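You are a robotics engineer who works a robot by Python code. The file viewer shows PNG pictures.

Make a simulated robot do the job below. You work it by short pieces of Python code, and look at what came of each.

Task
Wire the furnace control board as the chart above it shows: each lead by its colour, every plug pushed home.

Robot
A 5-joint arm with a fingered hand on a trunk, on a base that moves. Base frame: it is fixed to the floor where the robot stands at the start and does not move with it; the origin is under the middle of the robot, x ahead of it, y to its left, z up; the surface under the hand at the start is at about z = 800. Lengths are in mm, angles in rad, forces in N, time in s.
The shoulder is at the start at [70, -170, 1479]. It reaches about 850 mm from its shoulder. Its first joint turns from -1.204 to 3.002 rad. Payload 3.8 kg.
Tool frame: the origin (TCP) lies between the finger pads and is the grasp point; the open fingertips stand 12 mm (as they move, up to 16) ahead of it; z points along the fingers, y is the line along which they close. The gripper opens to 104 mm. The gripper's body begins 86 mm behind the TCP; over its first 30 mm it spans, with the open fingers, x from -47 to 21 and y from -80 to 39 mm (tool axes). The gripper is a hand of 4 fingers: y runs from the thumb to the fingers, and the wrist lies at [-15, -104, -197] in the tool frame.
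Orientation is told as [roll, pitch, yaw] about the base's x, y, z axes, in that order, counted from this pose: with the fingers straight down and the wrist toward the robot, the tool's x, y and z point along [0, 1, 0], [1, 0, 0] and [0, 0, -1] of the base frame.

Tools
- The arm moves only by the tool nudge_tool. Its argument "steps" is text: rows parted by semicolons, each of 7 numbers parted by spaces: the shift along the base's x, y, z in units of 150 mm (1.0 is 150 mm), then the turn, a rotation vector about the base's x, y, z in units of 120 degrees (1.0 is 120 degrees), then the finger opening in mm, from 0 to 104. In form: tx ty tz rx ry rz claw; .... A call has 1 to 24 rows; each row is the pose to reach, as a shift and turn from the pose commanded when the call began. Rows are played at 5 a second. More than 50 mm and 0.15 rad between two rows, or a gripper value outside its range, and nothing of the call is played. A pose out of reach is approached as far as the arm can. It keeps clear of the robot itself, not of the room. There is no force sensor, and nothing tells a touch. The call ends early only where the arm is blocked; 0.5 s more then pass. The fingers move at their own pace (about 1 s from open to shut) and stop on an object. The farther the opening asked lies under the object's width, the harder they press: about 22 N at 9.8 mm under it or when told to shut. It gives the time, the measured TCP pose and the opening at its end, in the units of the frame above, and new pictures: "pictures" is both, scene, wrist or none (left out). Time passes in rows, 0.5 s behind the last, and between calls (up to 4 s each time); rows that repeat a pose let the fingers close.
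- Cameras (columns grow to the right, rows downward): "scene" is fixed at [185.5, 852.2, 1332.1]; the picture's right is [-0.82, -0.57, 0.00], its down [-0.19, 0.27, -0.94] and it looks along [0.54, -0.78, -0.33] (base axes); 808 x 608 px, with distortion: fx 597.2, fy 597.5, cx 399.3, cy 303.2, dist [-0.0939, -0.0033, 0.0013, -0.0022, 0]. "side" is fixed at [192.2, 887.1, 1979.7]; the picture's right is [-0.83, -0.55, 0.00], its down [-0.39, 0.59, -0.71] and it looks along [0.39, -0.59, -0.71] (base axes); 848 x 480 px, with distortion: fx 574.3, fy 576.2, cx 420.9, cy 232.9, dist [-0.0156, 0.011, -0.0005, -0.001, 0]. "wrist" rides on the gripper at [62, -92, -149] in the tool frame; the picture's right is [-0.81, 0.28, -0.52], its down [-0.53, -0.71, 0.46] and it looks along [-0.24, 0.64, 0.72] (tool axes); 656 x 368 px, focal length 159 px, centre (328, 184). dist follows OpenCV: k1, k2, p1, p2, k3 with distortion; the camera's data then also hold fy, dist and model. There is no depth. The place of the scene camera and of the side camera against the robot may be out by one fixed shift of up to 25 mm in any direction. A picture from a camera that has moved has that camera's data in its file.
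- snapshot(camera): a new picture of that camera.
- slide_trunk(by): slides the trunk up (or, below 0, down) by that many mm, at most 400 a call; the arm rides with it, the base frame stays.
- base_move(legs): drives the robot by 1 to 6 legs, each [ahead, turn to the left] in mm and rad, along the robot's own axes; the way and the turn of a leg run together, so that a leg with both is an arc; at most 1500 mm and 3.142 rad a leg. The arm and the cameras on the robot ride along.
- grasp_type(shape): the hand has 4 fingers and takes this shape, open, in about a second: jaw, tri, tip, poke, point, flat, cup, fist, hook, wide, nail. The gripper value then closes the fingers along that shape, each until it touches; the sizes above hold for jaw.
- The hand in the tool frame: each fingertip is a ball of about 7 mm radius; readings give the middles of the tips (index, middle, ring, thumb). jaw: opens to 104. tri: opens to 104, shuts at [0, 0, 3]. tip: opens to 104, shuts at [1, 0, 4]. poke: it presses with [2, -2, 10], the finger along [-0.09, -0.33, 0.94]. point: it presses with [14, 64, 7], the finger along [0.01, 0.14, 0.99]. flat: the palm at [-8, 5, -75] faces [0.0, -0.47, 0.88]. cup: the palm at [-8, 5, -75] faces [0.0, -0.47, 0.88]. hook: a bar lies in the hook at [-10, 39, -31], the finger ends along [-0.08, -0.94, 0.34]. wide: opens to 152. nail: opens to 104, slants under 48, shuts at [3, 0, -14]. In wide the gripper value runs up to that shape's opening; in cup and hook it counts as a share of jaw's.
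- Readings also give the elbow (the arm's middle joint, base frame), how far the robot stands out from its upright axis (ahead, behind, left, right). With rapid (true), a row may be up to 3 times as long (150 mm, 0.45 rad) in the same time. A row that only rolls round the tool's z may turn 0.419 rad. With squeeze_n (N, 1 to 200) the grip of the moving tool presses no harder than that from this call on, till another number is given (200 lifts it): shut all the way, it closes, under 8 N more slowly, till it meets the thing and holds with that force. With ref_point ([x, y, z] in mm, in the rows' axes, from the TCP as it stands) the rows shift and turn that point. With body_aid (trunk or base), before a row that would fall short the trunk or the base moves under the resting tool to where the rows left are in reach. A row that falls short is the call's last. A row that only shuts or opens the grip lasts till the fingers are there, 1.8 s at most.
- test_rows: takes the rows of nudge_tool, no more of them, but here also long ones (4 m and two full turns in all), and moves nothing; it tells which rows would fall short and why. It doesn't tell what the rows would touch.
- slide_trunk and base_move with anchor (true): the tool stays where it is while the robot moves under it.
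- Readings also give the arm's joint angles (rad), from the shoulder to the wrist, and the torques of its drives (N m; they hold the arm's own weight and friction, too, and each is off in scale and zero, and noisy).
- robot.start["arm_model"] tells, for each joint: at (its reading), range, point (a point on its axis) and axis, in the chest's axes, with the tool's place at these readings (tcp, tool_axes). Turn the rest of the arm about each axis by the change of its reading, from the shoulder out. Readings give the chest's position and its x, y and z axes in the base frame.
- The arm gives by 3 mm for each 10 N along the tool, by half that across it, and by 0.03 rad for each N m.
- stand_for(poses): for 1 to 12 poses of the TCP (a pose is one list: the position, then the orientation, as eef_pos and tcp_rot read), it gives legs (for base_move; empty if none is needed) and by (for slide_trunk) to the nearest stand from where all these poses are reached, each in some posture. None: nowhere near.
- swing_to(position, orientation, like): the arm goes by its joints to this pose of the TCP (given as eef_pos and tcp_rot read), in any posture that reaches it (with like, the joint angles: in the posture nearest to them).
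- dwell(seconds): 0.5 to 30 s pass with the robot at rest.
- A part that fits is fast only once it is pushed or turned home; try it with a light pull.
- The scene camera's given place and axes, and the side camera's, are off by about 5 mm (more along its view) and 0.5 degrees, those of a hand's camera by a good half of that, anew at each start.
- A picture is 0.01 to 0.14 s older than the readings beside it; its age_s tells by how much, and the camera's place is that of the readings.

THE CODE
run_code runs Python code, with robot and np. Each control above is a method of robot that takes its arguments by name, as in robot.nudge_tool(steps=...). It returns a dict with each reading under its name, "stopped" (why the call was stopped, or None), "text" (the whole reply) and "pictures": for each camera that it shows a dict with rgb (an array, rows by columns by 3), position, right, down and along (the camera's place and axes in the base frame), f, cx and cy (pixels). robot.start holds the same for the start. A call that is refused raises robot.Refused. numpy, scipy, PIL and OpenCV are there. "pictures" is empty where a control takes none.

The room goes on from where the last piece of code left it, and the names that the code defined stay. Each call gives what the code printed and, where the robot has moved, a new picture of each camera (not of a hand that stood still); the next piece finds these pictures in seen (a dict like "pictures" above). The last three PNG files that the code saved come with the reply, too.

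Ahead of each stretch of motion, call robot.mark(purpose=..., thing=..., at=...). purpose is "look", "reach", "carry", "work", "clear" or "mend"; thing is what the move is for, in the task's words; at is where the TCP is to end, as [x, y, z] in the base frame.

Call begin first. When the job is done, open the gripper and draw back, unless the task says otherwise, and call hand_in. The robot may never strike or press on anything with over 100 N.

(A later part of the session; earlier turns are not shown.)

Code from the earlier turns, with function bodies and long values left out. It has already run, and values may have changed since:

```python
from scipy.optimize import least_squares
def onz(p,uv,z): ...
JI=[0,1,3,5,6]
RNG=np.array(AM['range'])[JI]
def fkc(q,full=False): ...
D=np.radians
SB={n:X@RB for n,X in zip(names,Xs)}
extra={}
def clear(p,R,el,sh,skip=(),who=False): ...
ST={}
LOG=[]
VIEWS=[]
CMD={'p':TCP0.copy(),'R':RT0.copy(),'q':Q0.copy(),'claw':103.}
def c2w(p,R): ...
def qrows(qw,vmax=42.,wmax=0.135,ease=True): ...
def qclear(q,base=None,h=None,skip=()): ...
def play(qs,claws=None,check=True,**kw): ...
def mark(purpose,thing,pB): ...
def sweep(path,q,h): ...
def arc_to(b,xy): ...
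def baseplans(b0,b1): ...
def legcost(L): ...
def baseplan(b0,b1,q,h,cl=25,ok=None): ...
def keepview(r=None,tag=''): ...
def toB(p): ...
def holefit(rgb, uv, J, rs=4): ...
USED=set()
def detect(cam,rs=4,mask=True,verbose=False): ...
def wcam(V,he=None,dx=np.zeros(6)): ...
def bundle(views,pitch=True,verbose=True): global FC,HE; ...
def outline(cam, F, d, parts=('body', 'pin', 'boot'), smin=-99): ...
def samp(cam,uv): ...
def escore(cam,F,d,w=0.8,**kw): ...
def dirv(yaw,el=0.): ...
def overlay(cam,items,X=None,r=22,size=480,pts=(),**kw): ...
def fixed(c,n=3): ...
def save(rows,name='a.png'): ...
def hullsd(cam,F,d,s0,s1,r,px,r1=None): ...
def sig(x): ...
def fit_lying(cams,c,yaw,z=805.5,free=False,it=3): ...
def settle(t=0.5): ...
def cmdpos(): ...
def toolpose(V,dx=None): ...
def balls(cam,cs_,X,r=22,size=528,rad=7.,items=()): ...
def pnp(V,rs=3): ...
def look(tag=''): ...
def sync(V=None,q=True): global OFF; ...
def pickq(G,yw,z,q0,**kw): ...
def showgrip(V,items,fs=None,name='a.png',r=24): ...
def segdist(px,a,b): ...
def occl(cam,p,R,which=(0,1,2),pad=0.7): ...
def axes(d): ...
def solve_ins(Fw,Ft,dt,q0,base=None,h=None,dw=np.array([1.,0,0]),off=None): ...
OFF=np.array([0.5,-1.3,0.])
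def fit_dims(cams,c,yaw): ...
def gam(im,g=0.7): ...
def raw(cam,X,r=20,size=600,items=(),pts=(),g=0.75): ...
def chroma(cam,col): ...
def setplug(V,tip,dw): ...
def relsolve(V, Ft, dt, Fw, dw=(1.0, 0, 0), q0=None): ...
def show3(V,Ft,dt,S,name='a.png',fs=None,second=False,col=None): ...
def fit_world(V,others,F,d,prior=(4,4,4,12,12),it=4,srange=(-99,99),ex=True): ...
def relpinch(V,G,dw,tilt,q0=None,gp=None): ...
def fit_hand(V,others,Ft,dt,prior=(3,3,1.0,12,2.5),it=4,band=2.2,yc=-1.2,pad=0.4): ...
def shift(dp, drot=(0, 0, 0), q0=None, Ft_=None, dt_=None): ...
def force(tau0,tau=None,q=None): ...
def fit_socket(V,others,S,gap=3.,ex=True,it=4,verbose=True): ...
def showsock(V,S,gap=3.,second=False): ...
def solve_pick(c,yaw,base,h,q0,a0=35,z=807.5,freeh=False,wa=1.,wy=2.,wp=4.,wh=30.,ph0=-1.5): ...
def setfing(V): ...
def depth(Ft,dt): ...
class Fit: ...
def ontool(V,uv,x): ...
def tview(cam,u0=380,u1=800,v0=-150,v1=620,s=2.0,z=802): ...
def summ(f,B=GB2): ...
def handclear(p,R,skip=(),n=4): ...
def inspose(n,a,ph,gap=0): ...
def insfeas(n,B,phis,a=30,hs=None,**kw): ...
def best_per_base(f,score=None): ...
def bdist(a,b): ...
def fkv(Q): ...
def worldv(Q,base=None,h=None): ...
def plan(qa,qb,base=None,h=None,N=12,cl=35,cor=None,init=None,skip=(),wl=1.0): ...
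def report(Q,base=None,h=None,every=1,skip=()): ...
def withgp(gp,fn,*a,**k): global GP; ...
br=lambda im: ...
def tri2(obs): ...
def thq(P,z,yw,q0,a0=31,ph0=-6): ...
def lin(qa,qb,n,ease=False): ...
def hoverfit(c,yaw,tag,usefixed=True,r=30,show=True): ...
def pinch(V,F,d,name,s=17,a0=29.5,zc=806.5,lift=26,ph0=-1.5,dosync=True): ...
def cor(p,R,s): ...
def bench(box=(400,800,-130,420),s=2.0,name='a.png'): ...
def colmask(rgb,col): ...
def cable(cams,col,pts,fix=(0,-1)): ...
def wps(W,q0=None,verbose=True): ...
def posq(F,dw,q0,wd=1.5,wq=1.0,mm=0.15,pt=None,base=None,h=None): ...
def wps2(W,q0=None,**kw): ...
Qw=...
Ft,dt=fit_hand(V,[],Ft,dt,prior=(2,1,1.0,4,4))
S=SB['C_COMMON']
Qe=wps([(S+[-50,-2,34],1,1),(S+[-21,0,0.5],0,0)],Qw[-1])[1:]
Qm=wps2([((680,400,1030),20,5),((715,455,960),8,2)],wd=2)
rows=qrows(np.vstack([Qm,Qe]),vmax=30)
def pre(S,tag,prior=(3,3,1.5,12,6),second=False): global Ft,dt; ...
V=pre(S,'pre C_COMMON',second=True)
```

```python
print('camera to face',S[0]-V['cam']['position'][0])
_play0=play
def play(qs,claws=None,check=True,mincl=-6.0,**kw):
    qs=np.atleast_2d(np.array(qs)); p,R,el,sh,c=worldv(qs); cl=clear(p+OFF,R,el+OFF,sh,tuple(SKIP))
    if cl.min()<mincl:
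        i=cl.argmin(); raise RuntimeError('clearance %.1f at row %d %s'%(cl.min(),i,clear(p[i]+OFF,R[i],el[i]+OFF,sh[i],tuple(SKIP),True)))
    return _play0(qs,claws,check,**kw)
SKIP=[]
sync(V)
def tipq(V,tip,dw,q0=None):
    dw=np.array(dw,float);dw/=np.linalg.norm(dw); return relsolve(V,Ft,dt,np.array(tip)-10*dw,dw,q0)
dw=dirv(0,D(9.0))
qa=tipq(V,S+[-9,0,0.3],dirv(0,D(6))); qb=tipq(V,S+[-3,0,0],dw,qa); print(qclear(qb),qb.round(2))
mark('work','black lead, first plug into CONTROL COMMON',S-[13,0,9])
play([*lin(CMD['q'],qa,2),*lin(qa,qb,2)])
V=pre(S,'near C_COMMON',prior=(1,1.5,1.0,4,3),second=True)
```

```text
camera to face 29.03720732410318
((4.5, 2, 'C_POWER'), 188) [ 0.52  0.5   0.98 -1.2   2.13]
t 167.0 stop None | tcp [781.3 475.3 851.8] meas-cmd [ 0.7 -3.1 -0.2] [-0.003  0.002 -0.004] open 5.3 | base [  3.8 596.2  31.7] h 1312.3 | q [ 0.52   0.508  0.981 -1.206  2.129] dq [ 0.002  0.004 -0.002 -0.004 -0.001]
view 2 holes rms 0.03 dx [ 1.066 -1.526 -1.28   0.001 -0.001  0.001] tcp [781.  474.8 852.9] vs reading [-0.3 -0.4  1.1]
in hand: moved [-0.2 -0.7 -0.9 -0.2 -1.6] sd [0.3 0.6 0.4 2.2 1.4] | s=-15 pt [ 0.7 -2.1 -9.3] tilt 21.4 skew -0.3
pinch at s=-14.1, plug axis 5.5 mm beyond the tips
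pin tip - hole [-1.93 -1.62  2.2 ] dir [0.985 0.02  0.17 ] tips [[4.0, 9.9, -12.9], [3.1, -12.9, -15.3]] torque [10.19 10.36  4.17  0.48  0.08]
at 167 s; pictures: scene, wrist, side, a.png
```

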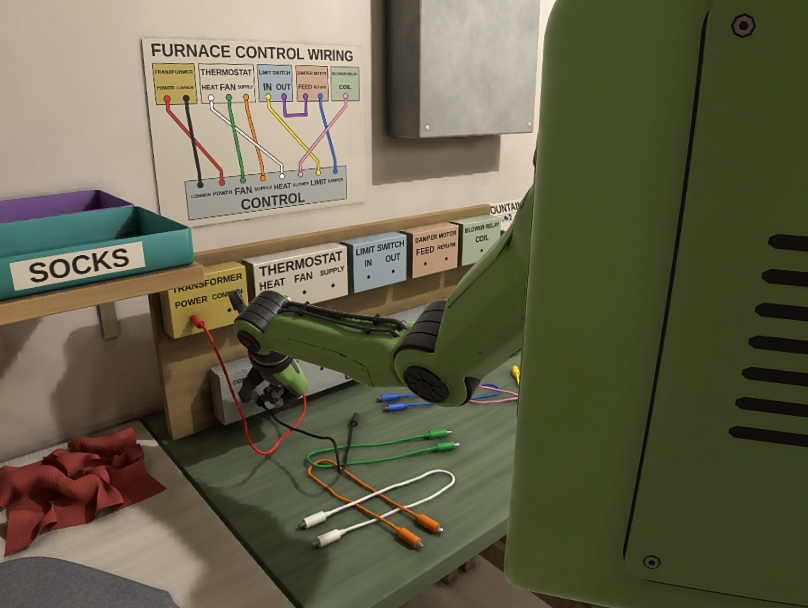

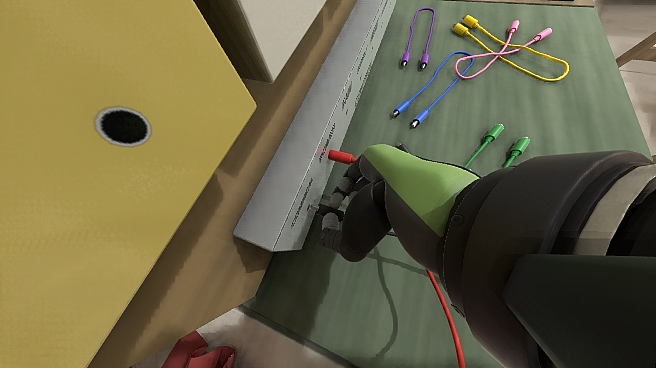

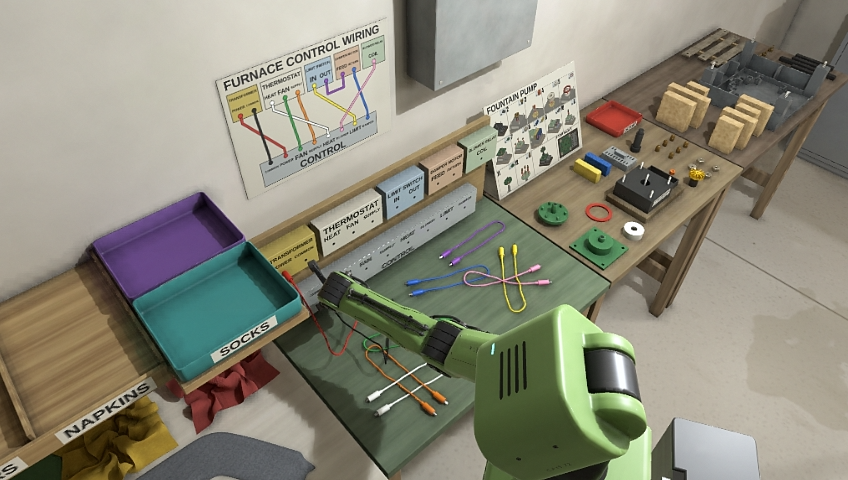

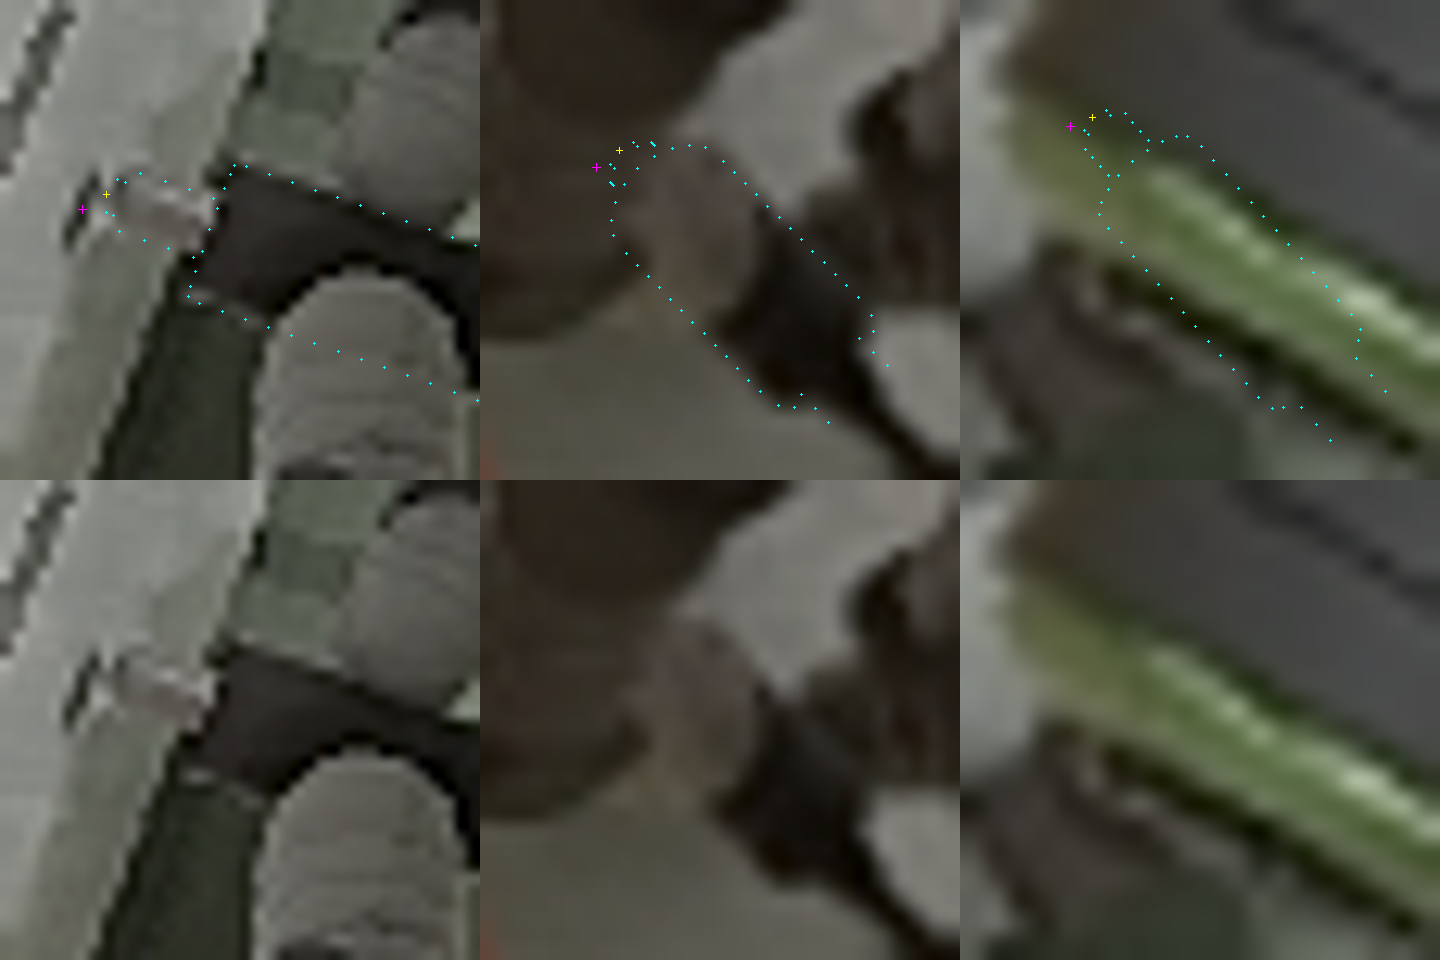

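```python
T0=np.array(LOG[-1]['joint torques'])[JI]
qa=shift(np.array([0,1.6,-1.8])); qb=shift(np.array([2.8,1.6,-1.8])); qc=shift(np.array([5.4,1.6,-1.6]))
play([qa,qb,qc],mincl=-12)
V=pre(S,'tip C_COMMON',prior=(1,1.5,1.0,4,3),second=True); print('force',force(T0))
```

```text
t 168.0 stop None | tcp [786.6 476.8 852.5] meas-cmd [ 0.5 -3.6  1.8] [-0.006  0.002 -0.005] open 5.4 | base [  3.9 596.7  31.7] h 1312.3 | q [ 0.546  0.504  0.934 -1.18   2.119] dq [ 0.002  0.005 -0.002 -0.003 -0.002]
view 1 holes rms 0.00 dx [-0.314 -1.282 -0.342 -0.     0.    -0.   ] tcp [785.7 476.3 851.1] vs reading [-0.9 -0.5 -1.4]
in hand: moved [-1.3  1.3  1.2 10.3  4.8] sd [0.2 0.6 0.4 2.1 1.6] | s=-15 pt [-0.9 -0.9 -8.7] tilt 31.6 skew 4.4
pinch at s=-14.6, plug axis 6.5 mm beyond the tips
pin tip - hole [ 2.18 -1.16 -6.31] dir [ 1.     0.011 -0.027] tips [[4.0, 9.9, -12.9], [1.7, -13.3, -15.0]] torque [11.17 10.2   4.83  0.97  0.09]
force [2.  1.  0.1]
at 168 s; pictures: scene, wrist, side, a.png
```

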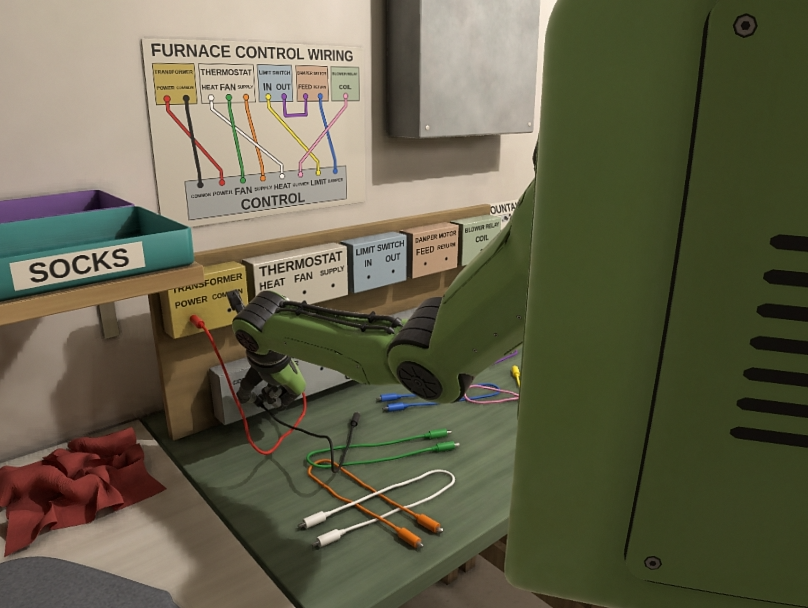

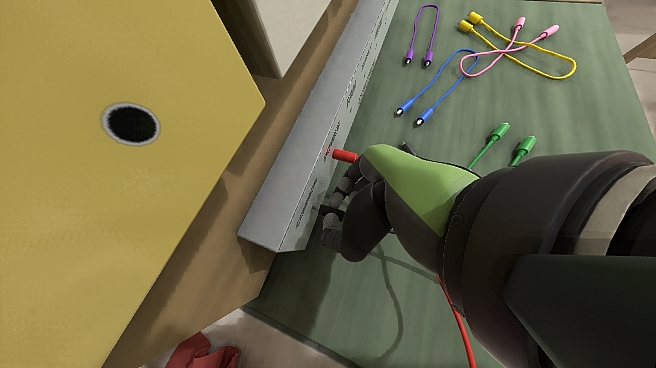

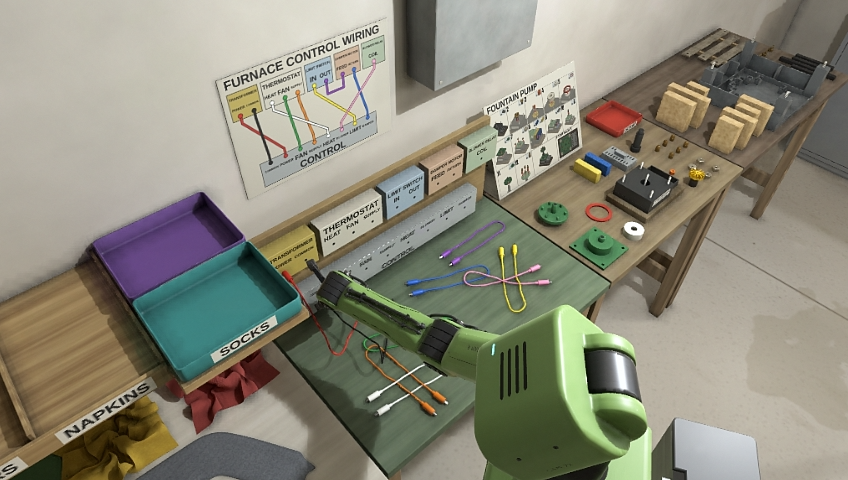

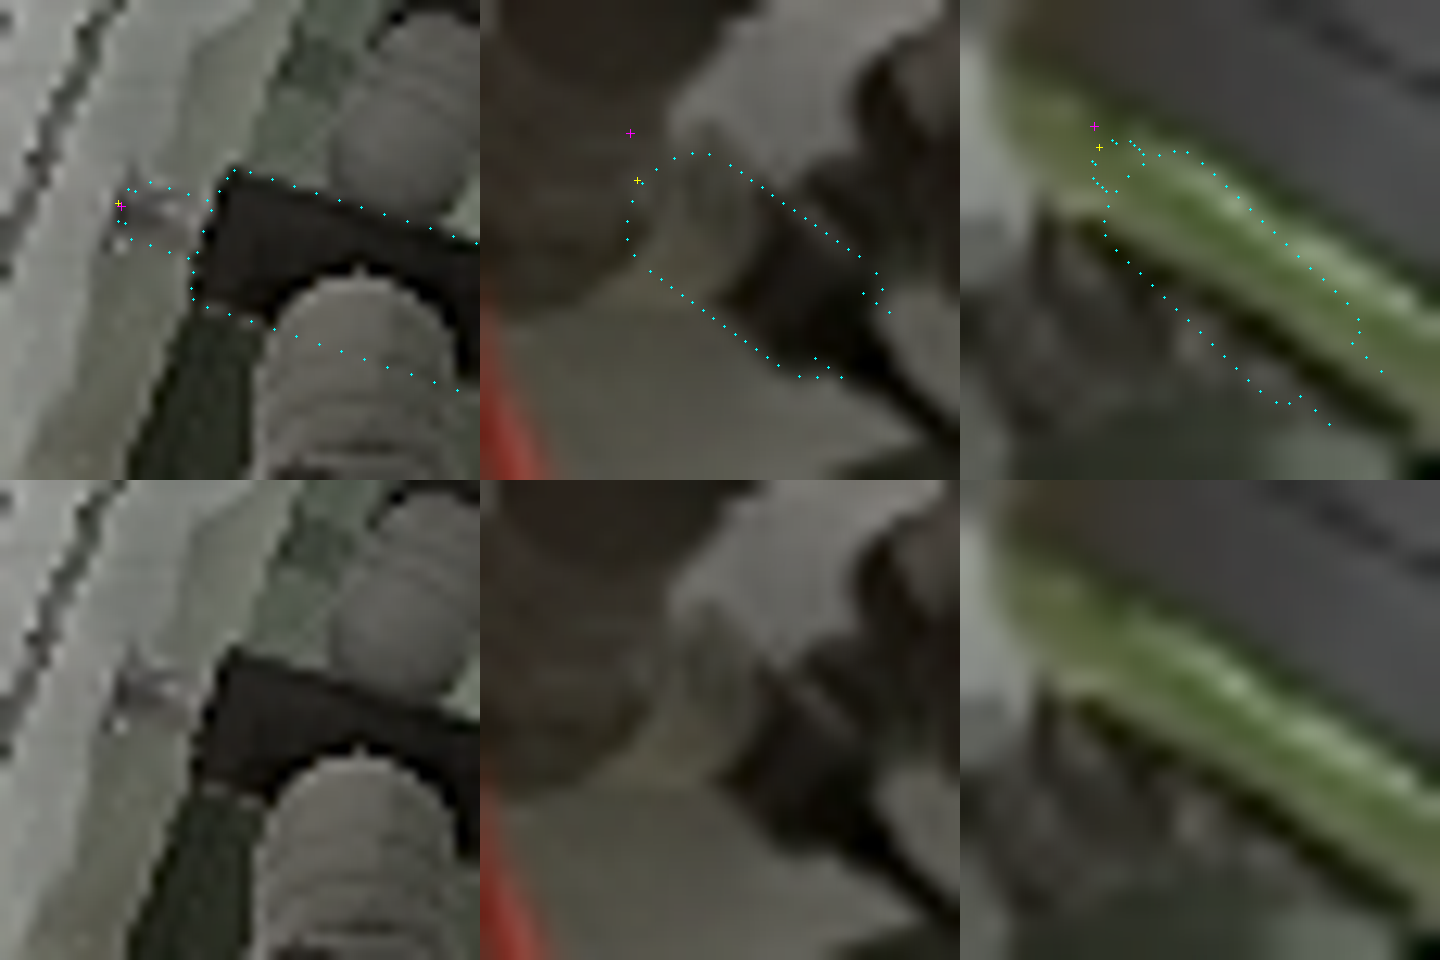

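```python
Ft,dt=setplug(V,S+[1.8,0,0],dirv(D(2),D(8)))
qa=shift(np.array([2.0,0.3,0.6])); qb=shift(np.array([3.0,0.6,2.4])); qc=shift(np.array([4.2,0.8,4.2]))
play([qa,qb,qc],mincl=-12)
V=look('feed C_COMMON'); Fw,dw=showsock(V,S,4,second=True); print('force',force(T0),ST['tips'][[0,3]].tolist())
```

```text
t 169.1 stop None | tcp [789.8 476.2 854.8] meas-cmd [ 1.  -5.2  0.5] [-0.005  0.006 -0.003] open 5.2 | base [  2.2 597.   31.7] h 1311.3 | q [ 0.565  0.504  0.913 -1.18   2.108] dq [ 0.003  0.004 -0.008 -0.004 -0.005]
view 1 holes rms 0.00 dx [-0.356 -1.402 -0.323 -0.     0.    -0.   ] tcp [789.2 475.4 854.2] vs reading [-0.6 -0.8 -0.6]
gap 5.4 yaw 5.2 pitch 2.6 [-0.4  0.1] sd [0.3 0.8 1.6]
camera to face 39 in tool [ -1.1  -1.6 -10.4] [ 0.87 -0.03  0.49]
force [ 8.1  2.4 -0.4] [[4.0, 9.9, -12.9], [1.3, -13.3, -15.1]]
at 169 s; pictures: scene, wrist, side, a.png
```

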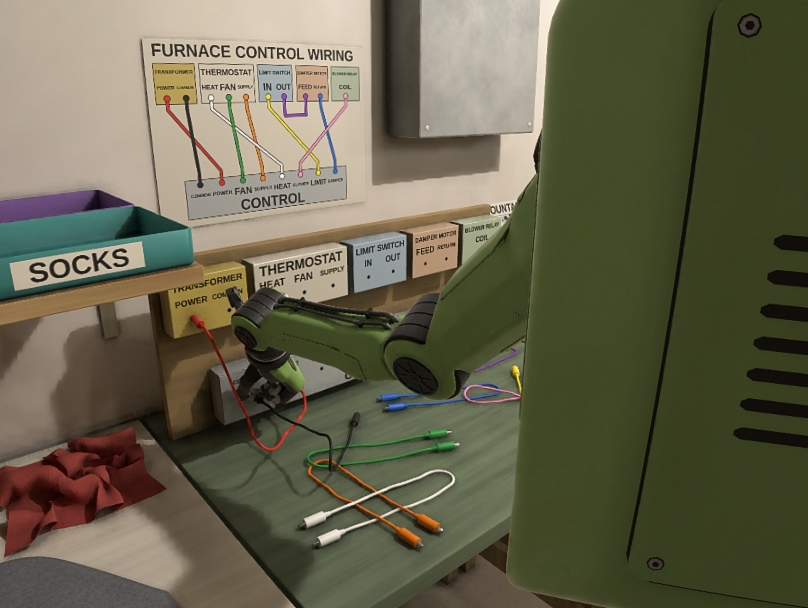

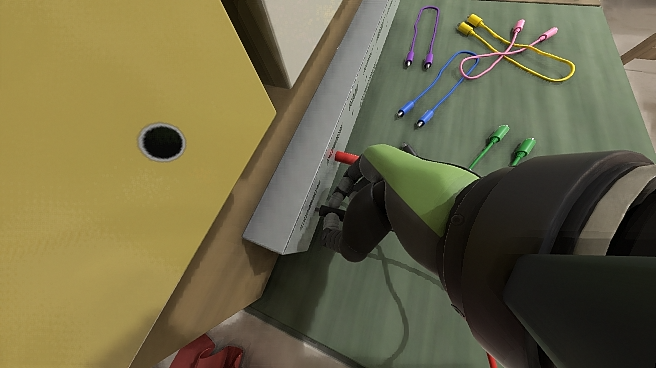

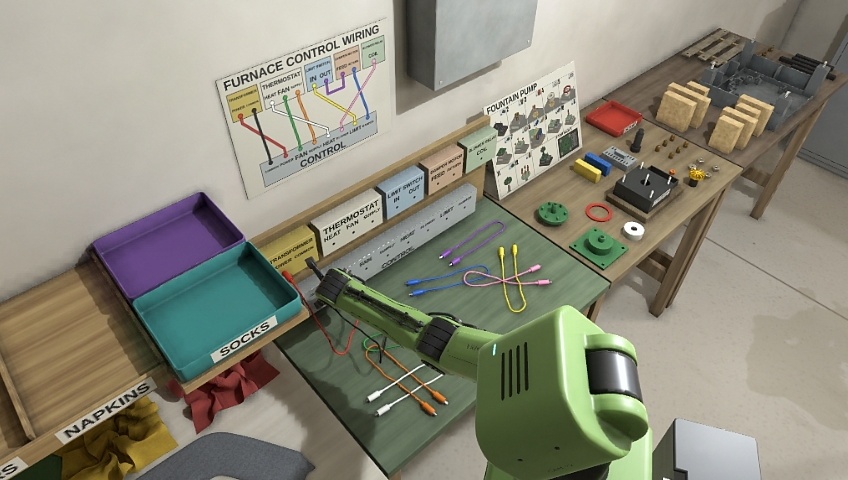

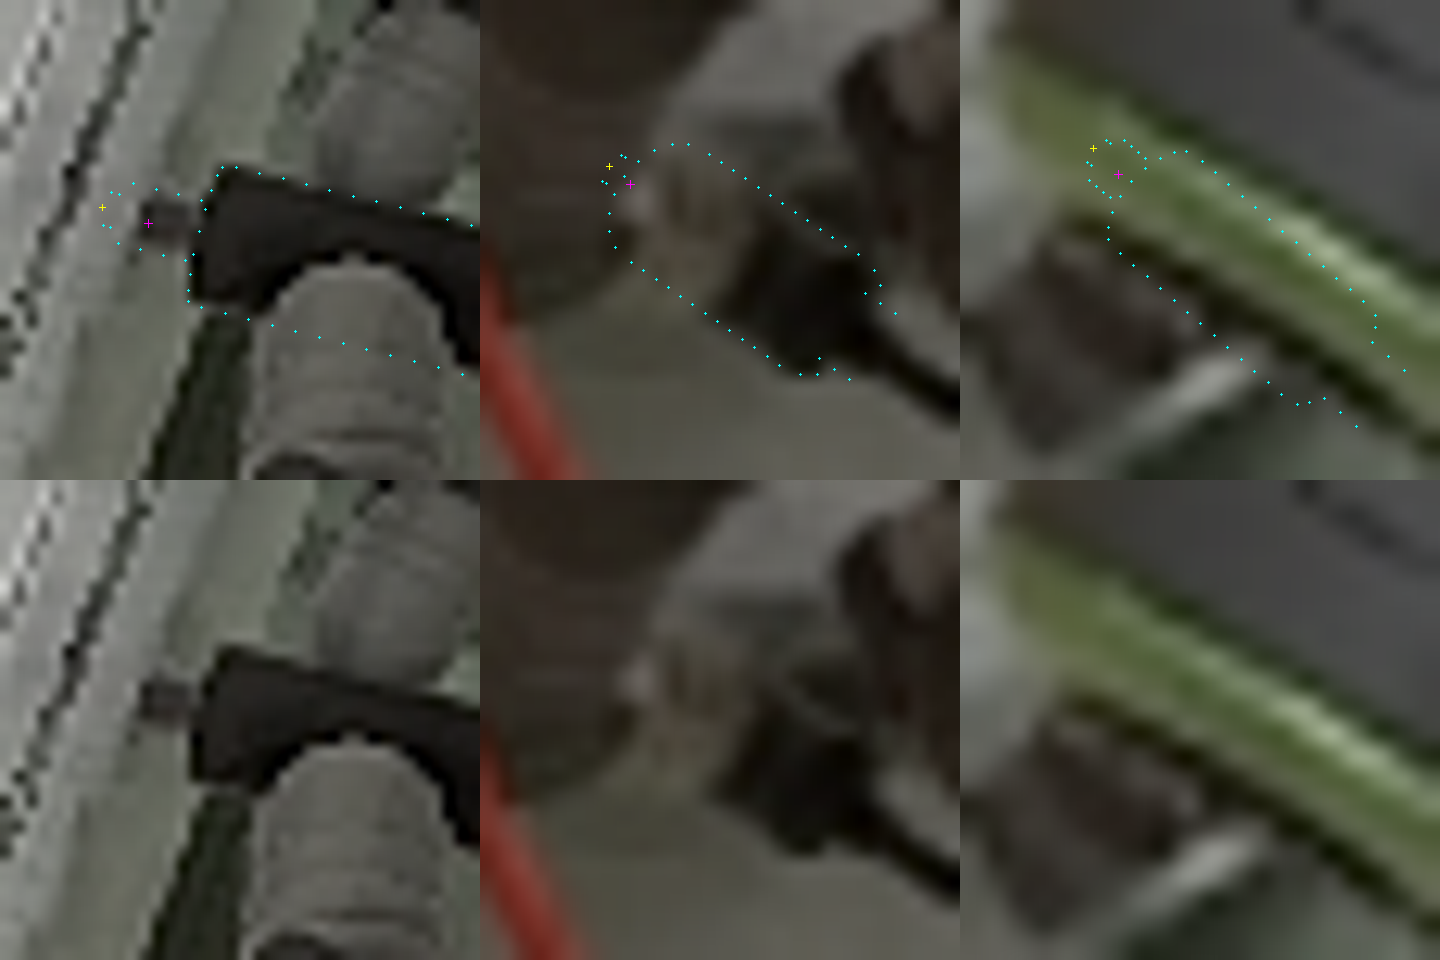

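```python
Ft,dt=V['tR'].T@(Fw-V['tp']),V['tR'].T@dw
qa=shift(np.array([0.3,2.4,1.2])); qb=shift(np.array([2.6,2.9,1.7])); qc=shift(np.array([4.9,3.3,2.1]))
play([qa,qb,qc],mincl=-14,squeeze_n=18)
V=look('push C_COMMON'); Fw,dw=showsock(V,S,1.5,second=True); print('force',force(T0),ST['tips'][[0,3]].tolist())
```

```text
t 170.2 stop None | tcp [791.2 477.1 854.5] meas-cmd [-2.7 -6.8 -2.8] [-0.005  0.008 -0.008] open 5.1 | base [  2.2 596.1  31.7] h 1311.9 | q [ 0.581  0.501  0.89  -1.175  2.108] dq [-0.006  0.006  0.001 -0.009  0.003]
view 1 holes rms 0.00 dx [ 0.064 -0.714  0.283 -0.    -0.    -0.   ] tcp [790.3 477.8 855. ] vs reading [-1.   0.7  0.5]
gap 4.9 yaw 1.4 pitch 1.7 [-0.2 -0. ] sd [0.3 0.7 0.2]
camera to face 38 in tool [ -1.7  -0.8 -10.6] [0.88 0.04 0.48]
force [13.2  5.4 -1.1] [[3.2, 9.3, -12.4], [0.3, -11.8, -15.7]]
at 170 s; pictures: scene, wrist, side, a.png
```

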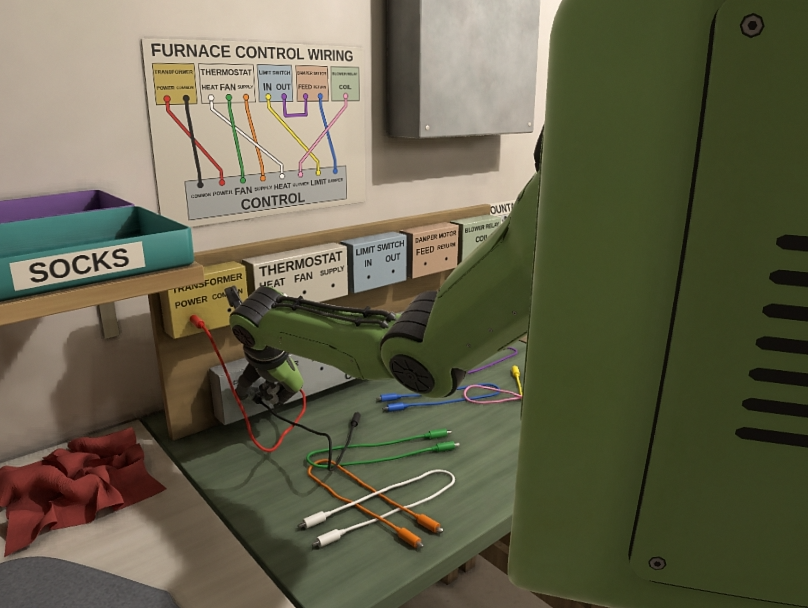

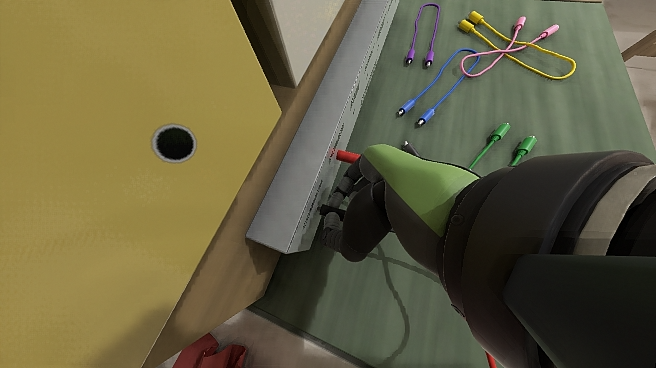

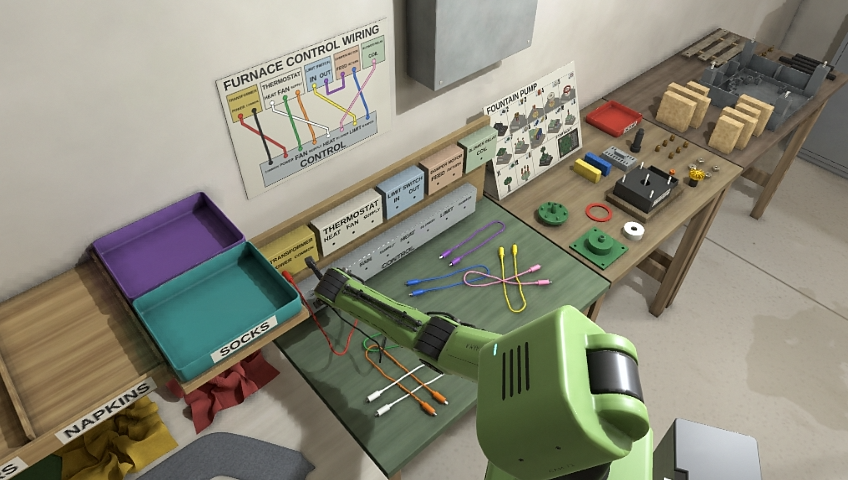

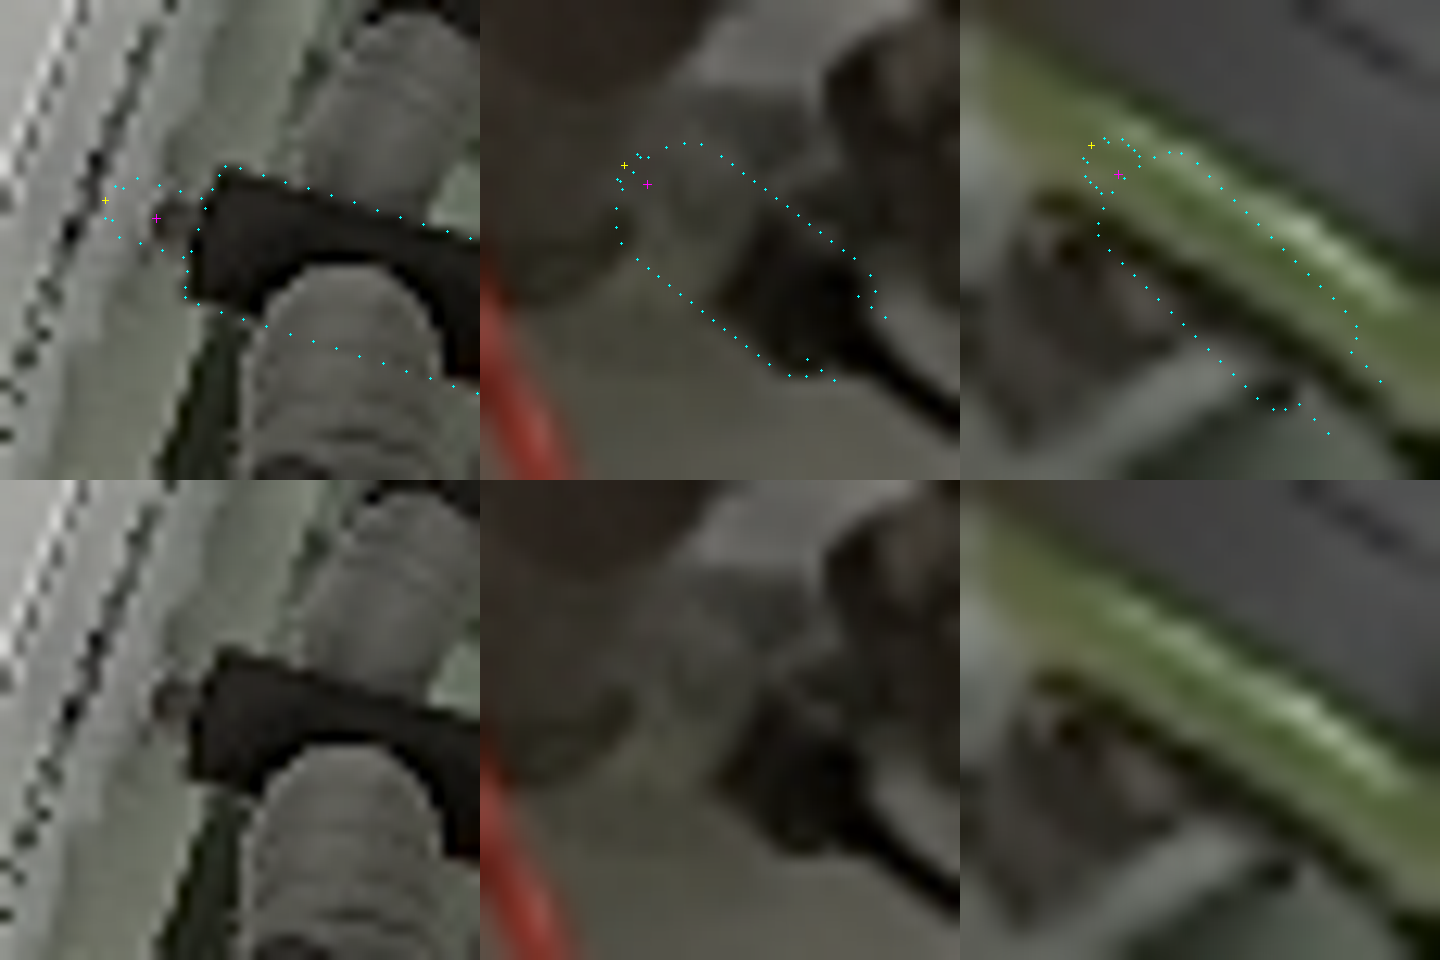

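```python
for i in (38,39,40,41,42):
    v=VIEWS[i]; setfing(v)
    j=[k for k,l in enumerate(LOG) if np.allclose(np.array(l['joint angles'])[JI],v['q'])][-1]; tau=np.array(LOG[j]['joint torques'])[JI]
    if i==38: T38=tau
    p,R,pts,axs=fkc(v['q'],True); J=np.cross(axs,p-pts)/1000; w=1/np.array([.35,.35,.25,.1,.04]); f=(v['Rch']@np.linalg.lstsq(J*w[:,None],(tau-T38)*w,rcond=None)[0]).round(1)
    print(v['tag'],'tcp',v['tp'].round(1),'force',f,'open',LOG[j]['opening'],end=' ')
    if i>38: fit_socket(v,[],SB['T_POWER'],[7,4,1,1][i-39])
    else: print()
setfing(V)
print([np.round(l['joint torques'],2)[JI].tolist() for l in LOG[-5:]])
p,R,pts,axs=fkc(ST['q'],True); print((np.cross(axs,p-pts)@ST['Rch'].T).round())
print(handclear(V['tp'],V['tR']))
```

```text
near T_POWER tcp [ 780.5  558.2 1006.3] force [0. 0. 0.] open 7.1 
tip in T_POWER tcp [ 785.5  557.2 1004.4] force [2.9 0.3 0.7] open 7.4 gap 9.5 yaw 2.4 pitch -14.4 [-0.7 -0. ] sd [0.5 0.6 3.4]
push T_POWER tcp [ 787.8  557.7 1005.5] force [7.3 1.7 2. ] open 6.8 gap 5.6 yaw 1.4 pitch -0.1 [-0.3 -0. ] sd [0.3 0.7 3.7]
push T_POWER 2 tcp [ 793.9  558.2 1006.5] force [9.7 1.  2.4] open 6.1 gap 1.7 yaw 2.5 pitch -12.8 [-0. -0.] sd [0.6 0.8 5.3]
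pull T_POWER tcp [ 792.4  558.7 1006.1] force [-2.7  3.2  1.1] open 6.7 gap 1.0 yaw -1.8 pitch -8.7 [0.2 0.1] sd [0.4 0.8 4.1]
[[10.7, 9.17, 4.23, 0.22, 0.07], [10.19, 10.36, 4.17, 0.48, 0.08], [11.17, 10.2, 4.83, 0.97, 0.09], [13.94, 10.57, 5.8, 2.16, 0.12], [16.49, 9.41, 7.05, 3.31, 0.14]]
[[ 389.  240.  539.]
 [ 195. -677.  289.]
 [ 187.  211.  356.]
 [ 178.   92.   97.]
 [  27.  -19.   20.]]
[(2, 'C_POWER', 4.9), (0, 'ctrl', 8.4), (1, 'C_POWER', 11.8), (10, 'C_POWER', 14.5)]
at 170 s; pictures: none, as the robot has not moved
```

```python
Ft,dt=V['tR'].T@(Fw-V['tp']),V['tR'].T@dw
qa=shift(np.array([0.5,-0.5,1.5])); qb=shift(np.array([2.2,-0.6,2.2])); qc=shift(np.array([4.0,-0.6,2.6]))
play([qa,qb,qc],mincl=-16,squeeze_n=200)
V=look('push2 C_COMMON'); Fw,dw=showsock(V,S,1.5,second=True); print('force',force(T0),ST['tips'][[0,3]].tolist())
```

```text
t 171.1 stop None | tcp [794.5 476.2 856.1] meas-cmd [-4.3 -7.3 -4. ] [-0.008  0.009 -0.008] open 4.9 | base [  3.3 595.9  31.7] h 1312.7 | q [ 0.597  0.501  0.869 -1.168  2.101] dq [-0.008  0.004  0.002 -0.009  0.004]
view 1 holes rms 0.00 dx [-0.237 -0.829 -0.117 -0.     0.    -0.   ] tcp [795.  477.4 855.4] vs reading [ 0.6  1.3 -0.7]
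gap -0.1 yaw 2.4 pitch -0.4 [-0.3 -0. ] sd [0.3 0.9 2.2]
camera to face 33 in tool [ -1.4  -0.9 -10.7] [0.86 0.03 0.51]
force [13.1  4.4  0.8] [[3.2, 9.3, -12.4], [1.6, -11.6, -16.0]]
at 171 s; pictures: scene, wrist, side, a.png
```

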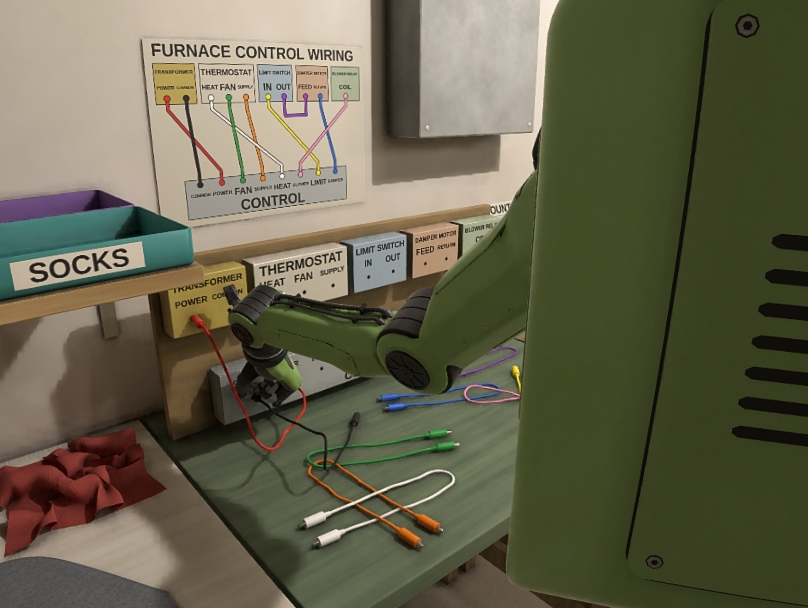

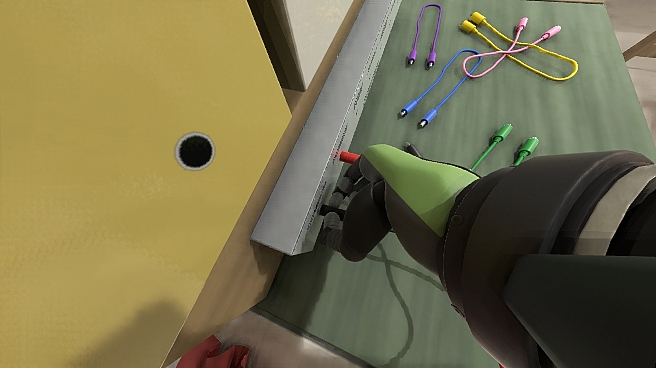

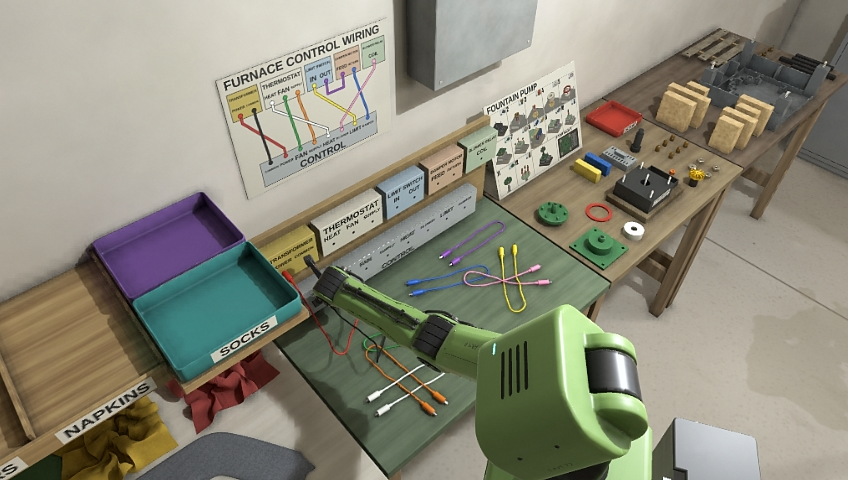

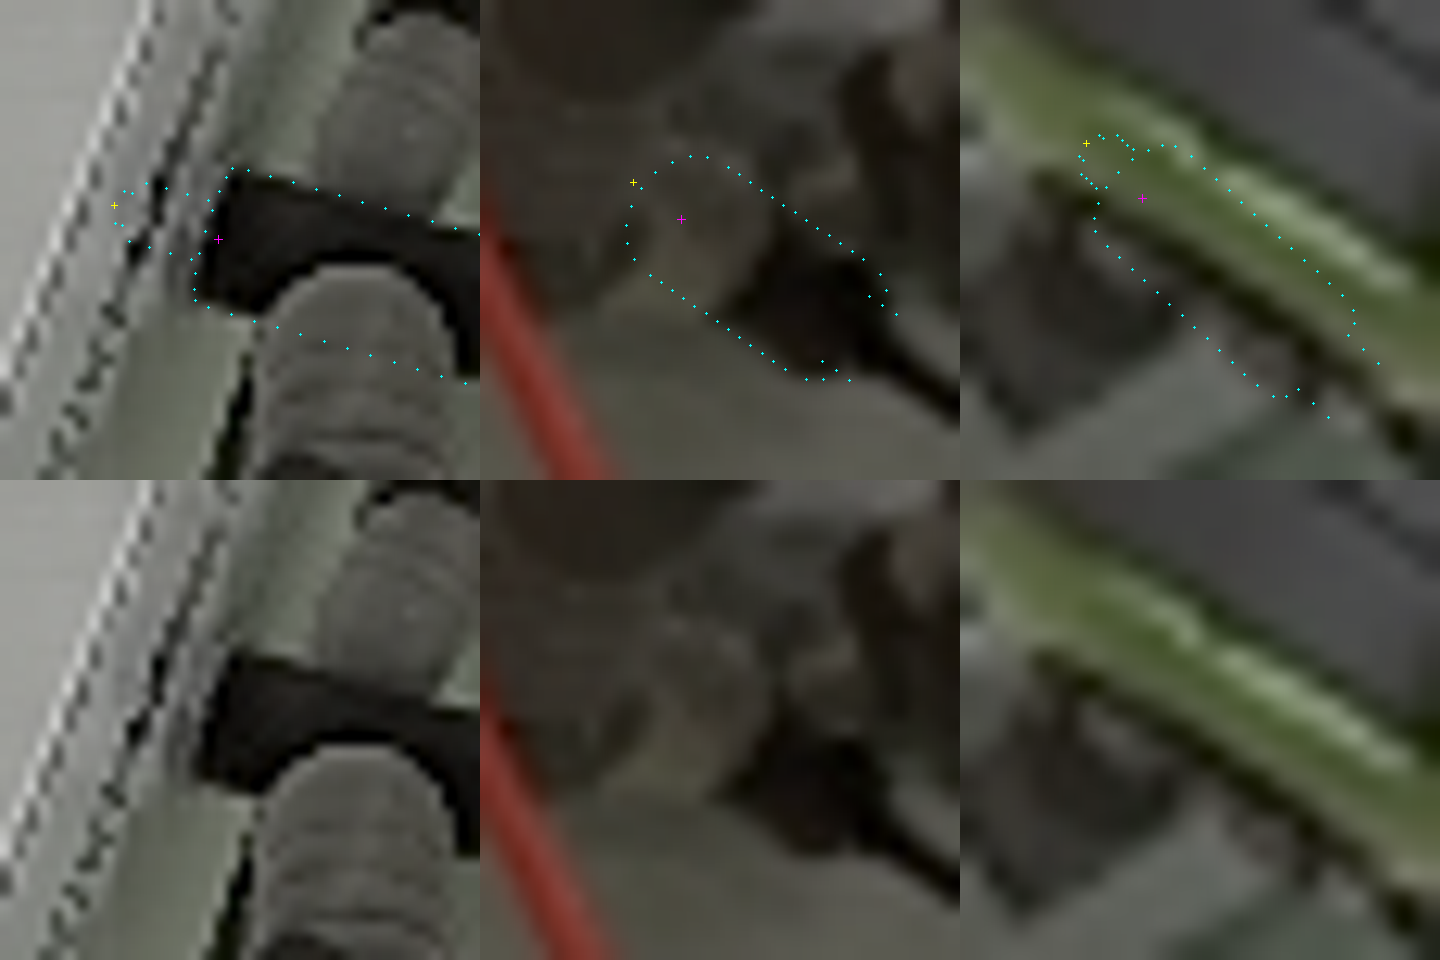

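```python
def pulltest(name,V,T0,back=8.5,dv=-2.0,dz=-2.5):
    global Ft,dt
    S=SB[name]; Ft,dt=V['tR'].T@(S-V['tp']),V['tR'].T@np.array([1.,0,0])
    qs=[shift(np.array([-back,dv,dz])*k) for k in(0.4,0.75,1.0)]
    play(qs,mincl=-16,squeeze_n=9); f=force(T0); V=look('pull '+name); setfing(V); fs=[fixed('scene'),fixed('side')]; Fw,dw=fit_socket(V,fs,S,0.5); print('pull force',f)
    return V,f,S[0]-Fw[0]
def release(name,thing,relax=1.5,op=21,back=(-60,-10,55)):
    S=SB[name]; R=ST['R']; y=R[:,1]; up=np.cross(y,[1.,0,0]); up*=np.sign(up[2])/np.linalg.norm(up)
    r0=np.array([relax,0,0]); q1=shift(r0); q2=shift(r0+up*11+[-4,0,0]); q3=shift(r0+up*24+[-20,0,0],q0=q2); 
    pc,Rc=c2w(CMD['p'],CMD['R']); q4=posq(pc+OFF+Rc@Ft+np.array(back,float),Rc@dt,q3,wd=3)
    mark('clear',thing,worldv(q4[None])[0][0]); rows=[q1,q1,q2]+list(qrows([q2,q3,q4],vmax=25,ease=False))
    play(rows,[14]+[op]*(len(rows)-1),mincl=-16,squeeze_n=9)
    USED.add(name); extra[name]=(765,803,S[1]-7,S[1]+7,S[2]-7,S[2]+7)
    V=look('released '+name); sync(V); showsock(V,S,0.3); return V
mark('work','black lead, first plug: light pull',ST['p']-[2,0,0])
V,f,gap=pulltest('C_COMMON',V,T0)
if gap<1.3 and f[0]<-1.5: V=release('C_COMMON','black lead plug in CONTROL COMMON',back=(-55,-25,70))
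```

```text
t 172.2 stop None | tcp [795.1 478.9 856.3] meas-cmd [ 3.  -2.8 -0.7] [-0.    -0.002 -0.006] open 5.3 | base [  5.7 596.1  31.7] h 1313.2 | q [ 0.572  0.503  0.911 -1.176  2.114] dq [ 0.008  0.003 -0.015  0.008  0.003]
view 1 holes rms 0.00 dx [-0.938 -1.183 -1.072 -0.     0.    -0.   ] tcp [792.7 478.1 856. ] vs reading [-2.3 -0.8 -0.3]
gap 0.7 yaw -1.6 pitch -2.5 [-0.1 -0. ] sd [0.3 0.8 2.1]
pull force [-3.7  5.1  1.2]
t 174.7 stop None | tcp [736.6 453.3 924.9] meas-cmd [ 1.9 -3.1 -0.1] [-0.001  0.001 -0.007] open 21.2 | base [  3.5 597.   31.7] h 1311.4 | q [ 0.367  0.6    1.435 -1.573  2.133] dq [ 0.004  0.003 -0.008  0.001  0.001]
view 7 holes rms 0.13 dx [ 0.464 -1.874  0.095  0.002  0.     0.001] tcp [735.5 452.8 925. ] vs reading [-1.1 -0.5  0.1]
gap 0.2 yaw -2.2 pitch -3.0 [ 0.1 -0.6] sd [0.3 0.5 1.4]
camera to face 92 in tool [14.4 -4.1 82.9] [0.84 0.12 0.52]
at 175 s; pictures: scene, wrist, side, a.png
```

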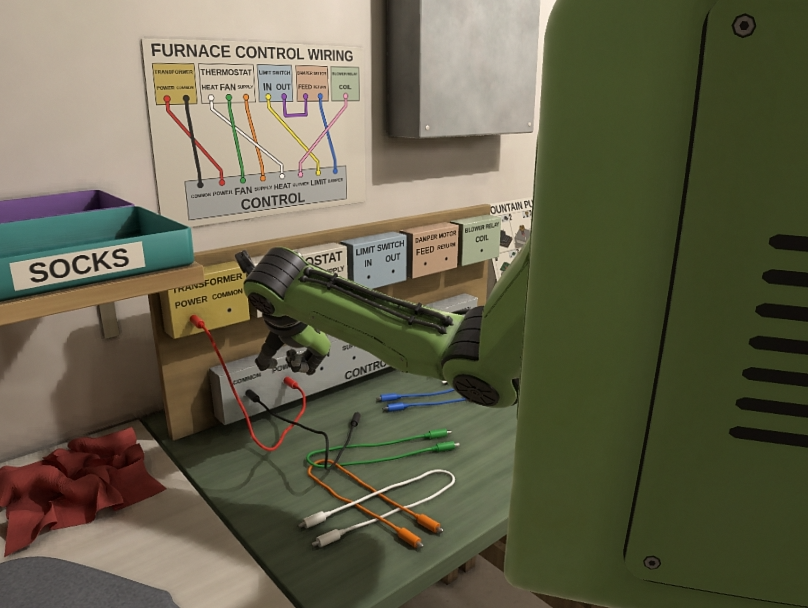

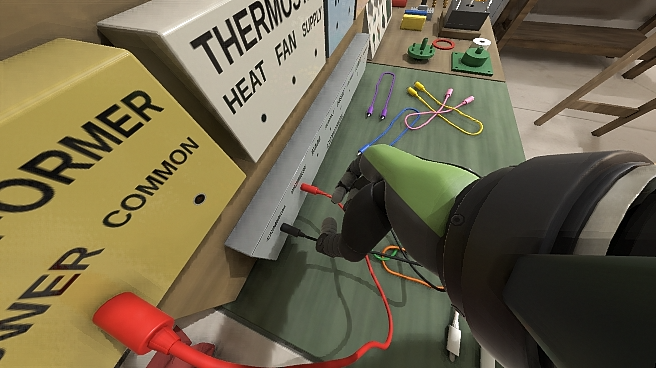

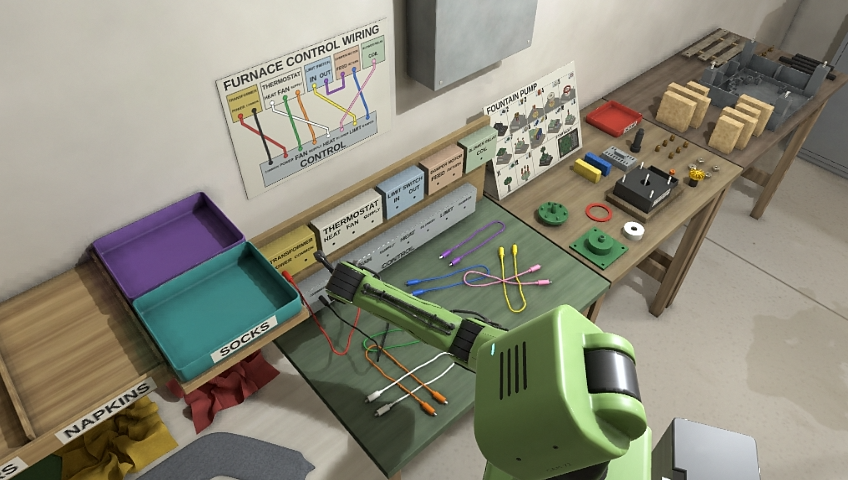

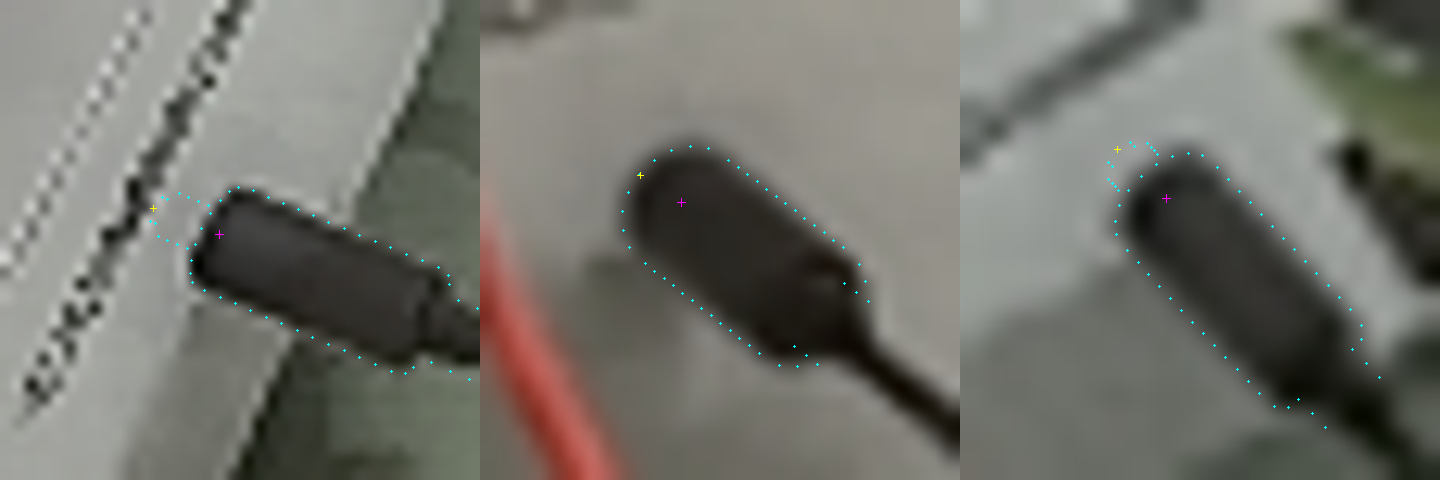

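```python
fs=[fixed('scene',5),fixed('side',5)]
c=onz(fs[0],(354,420),806)[0]; print(c)
F2,d2=fit_lying(fs[:1],c,D(-45)); print(F2,np.degrees(np.arctan2(d2[1],d2[0])))
a=raw(fs[0],c,r=22,size=600,items=[(F2,d2)]); b=gam(tview(fs[0],540,780,260,500,2.5),0.75)
save([[a,b,raw(fs[1],c,r=22,size=600,items=[(F2,d2)])]])
```

```text
[699.025 337.069 806.   ]
[709.967 323.166 805.5  ] -48.53797325330307
at 175 s; pictures: a.png
```

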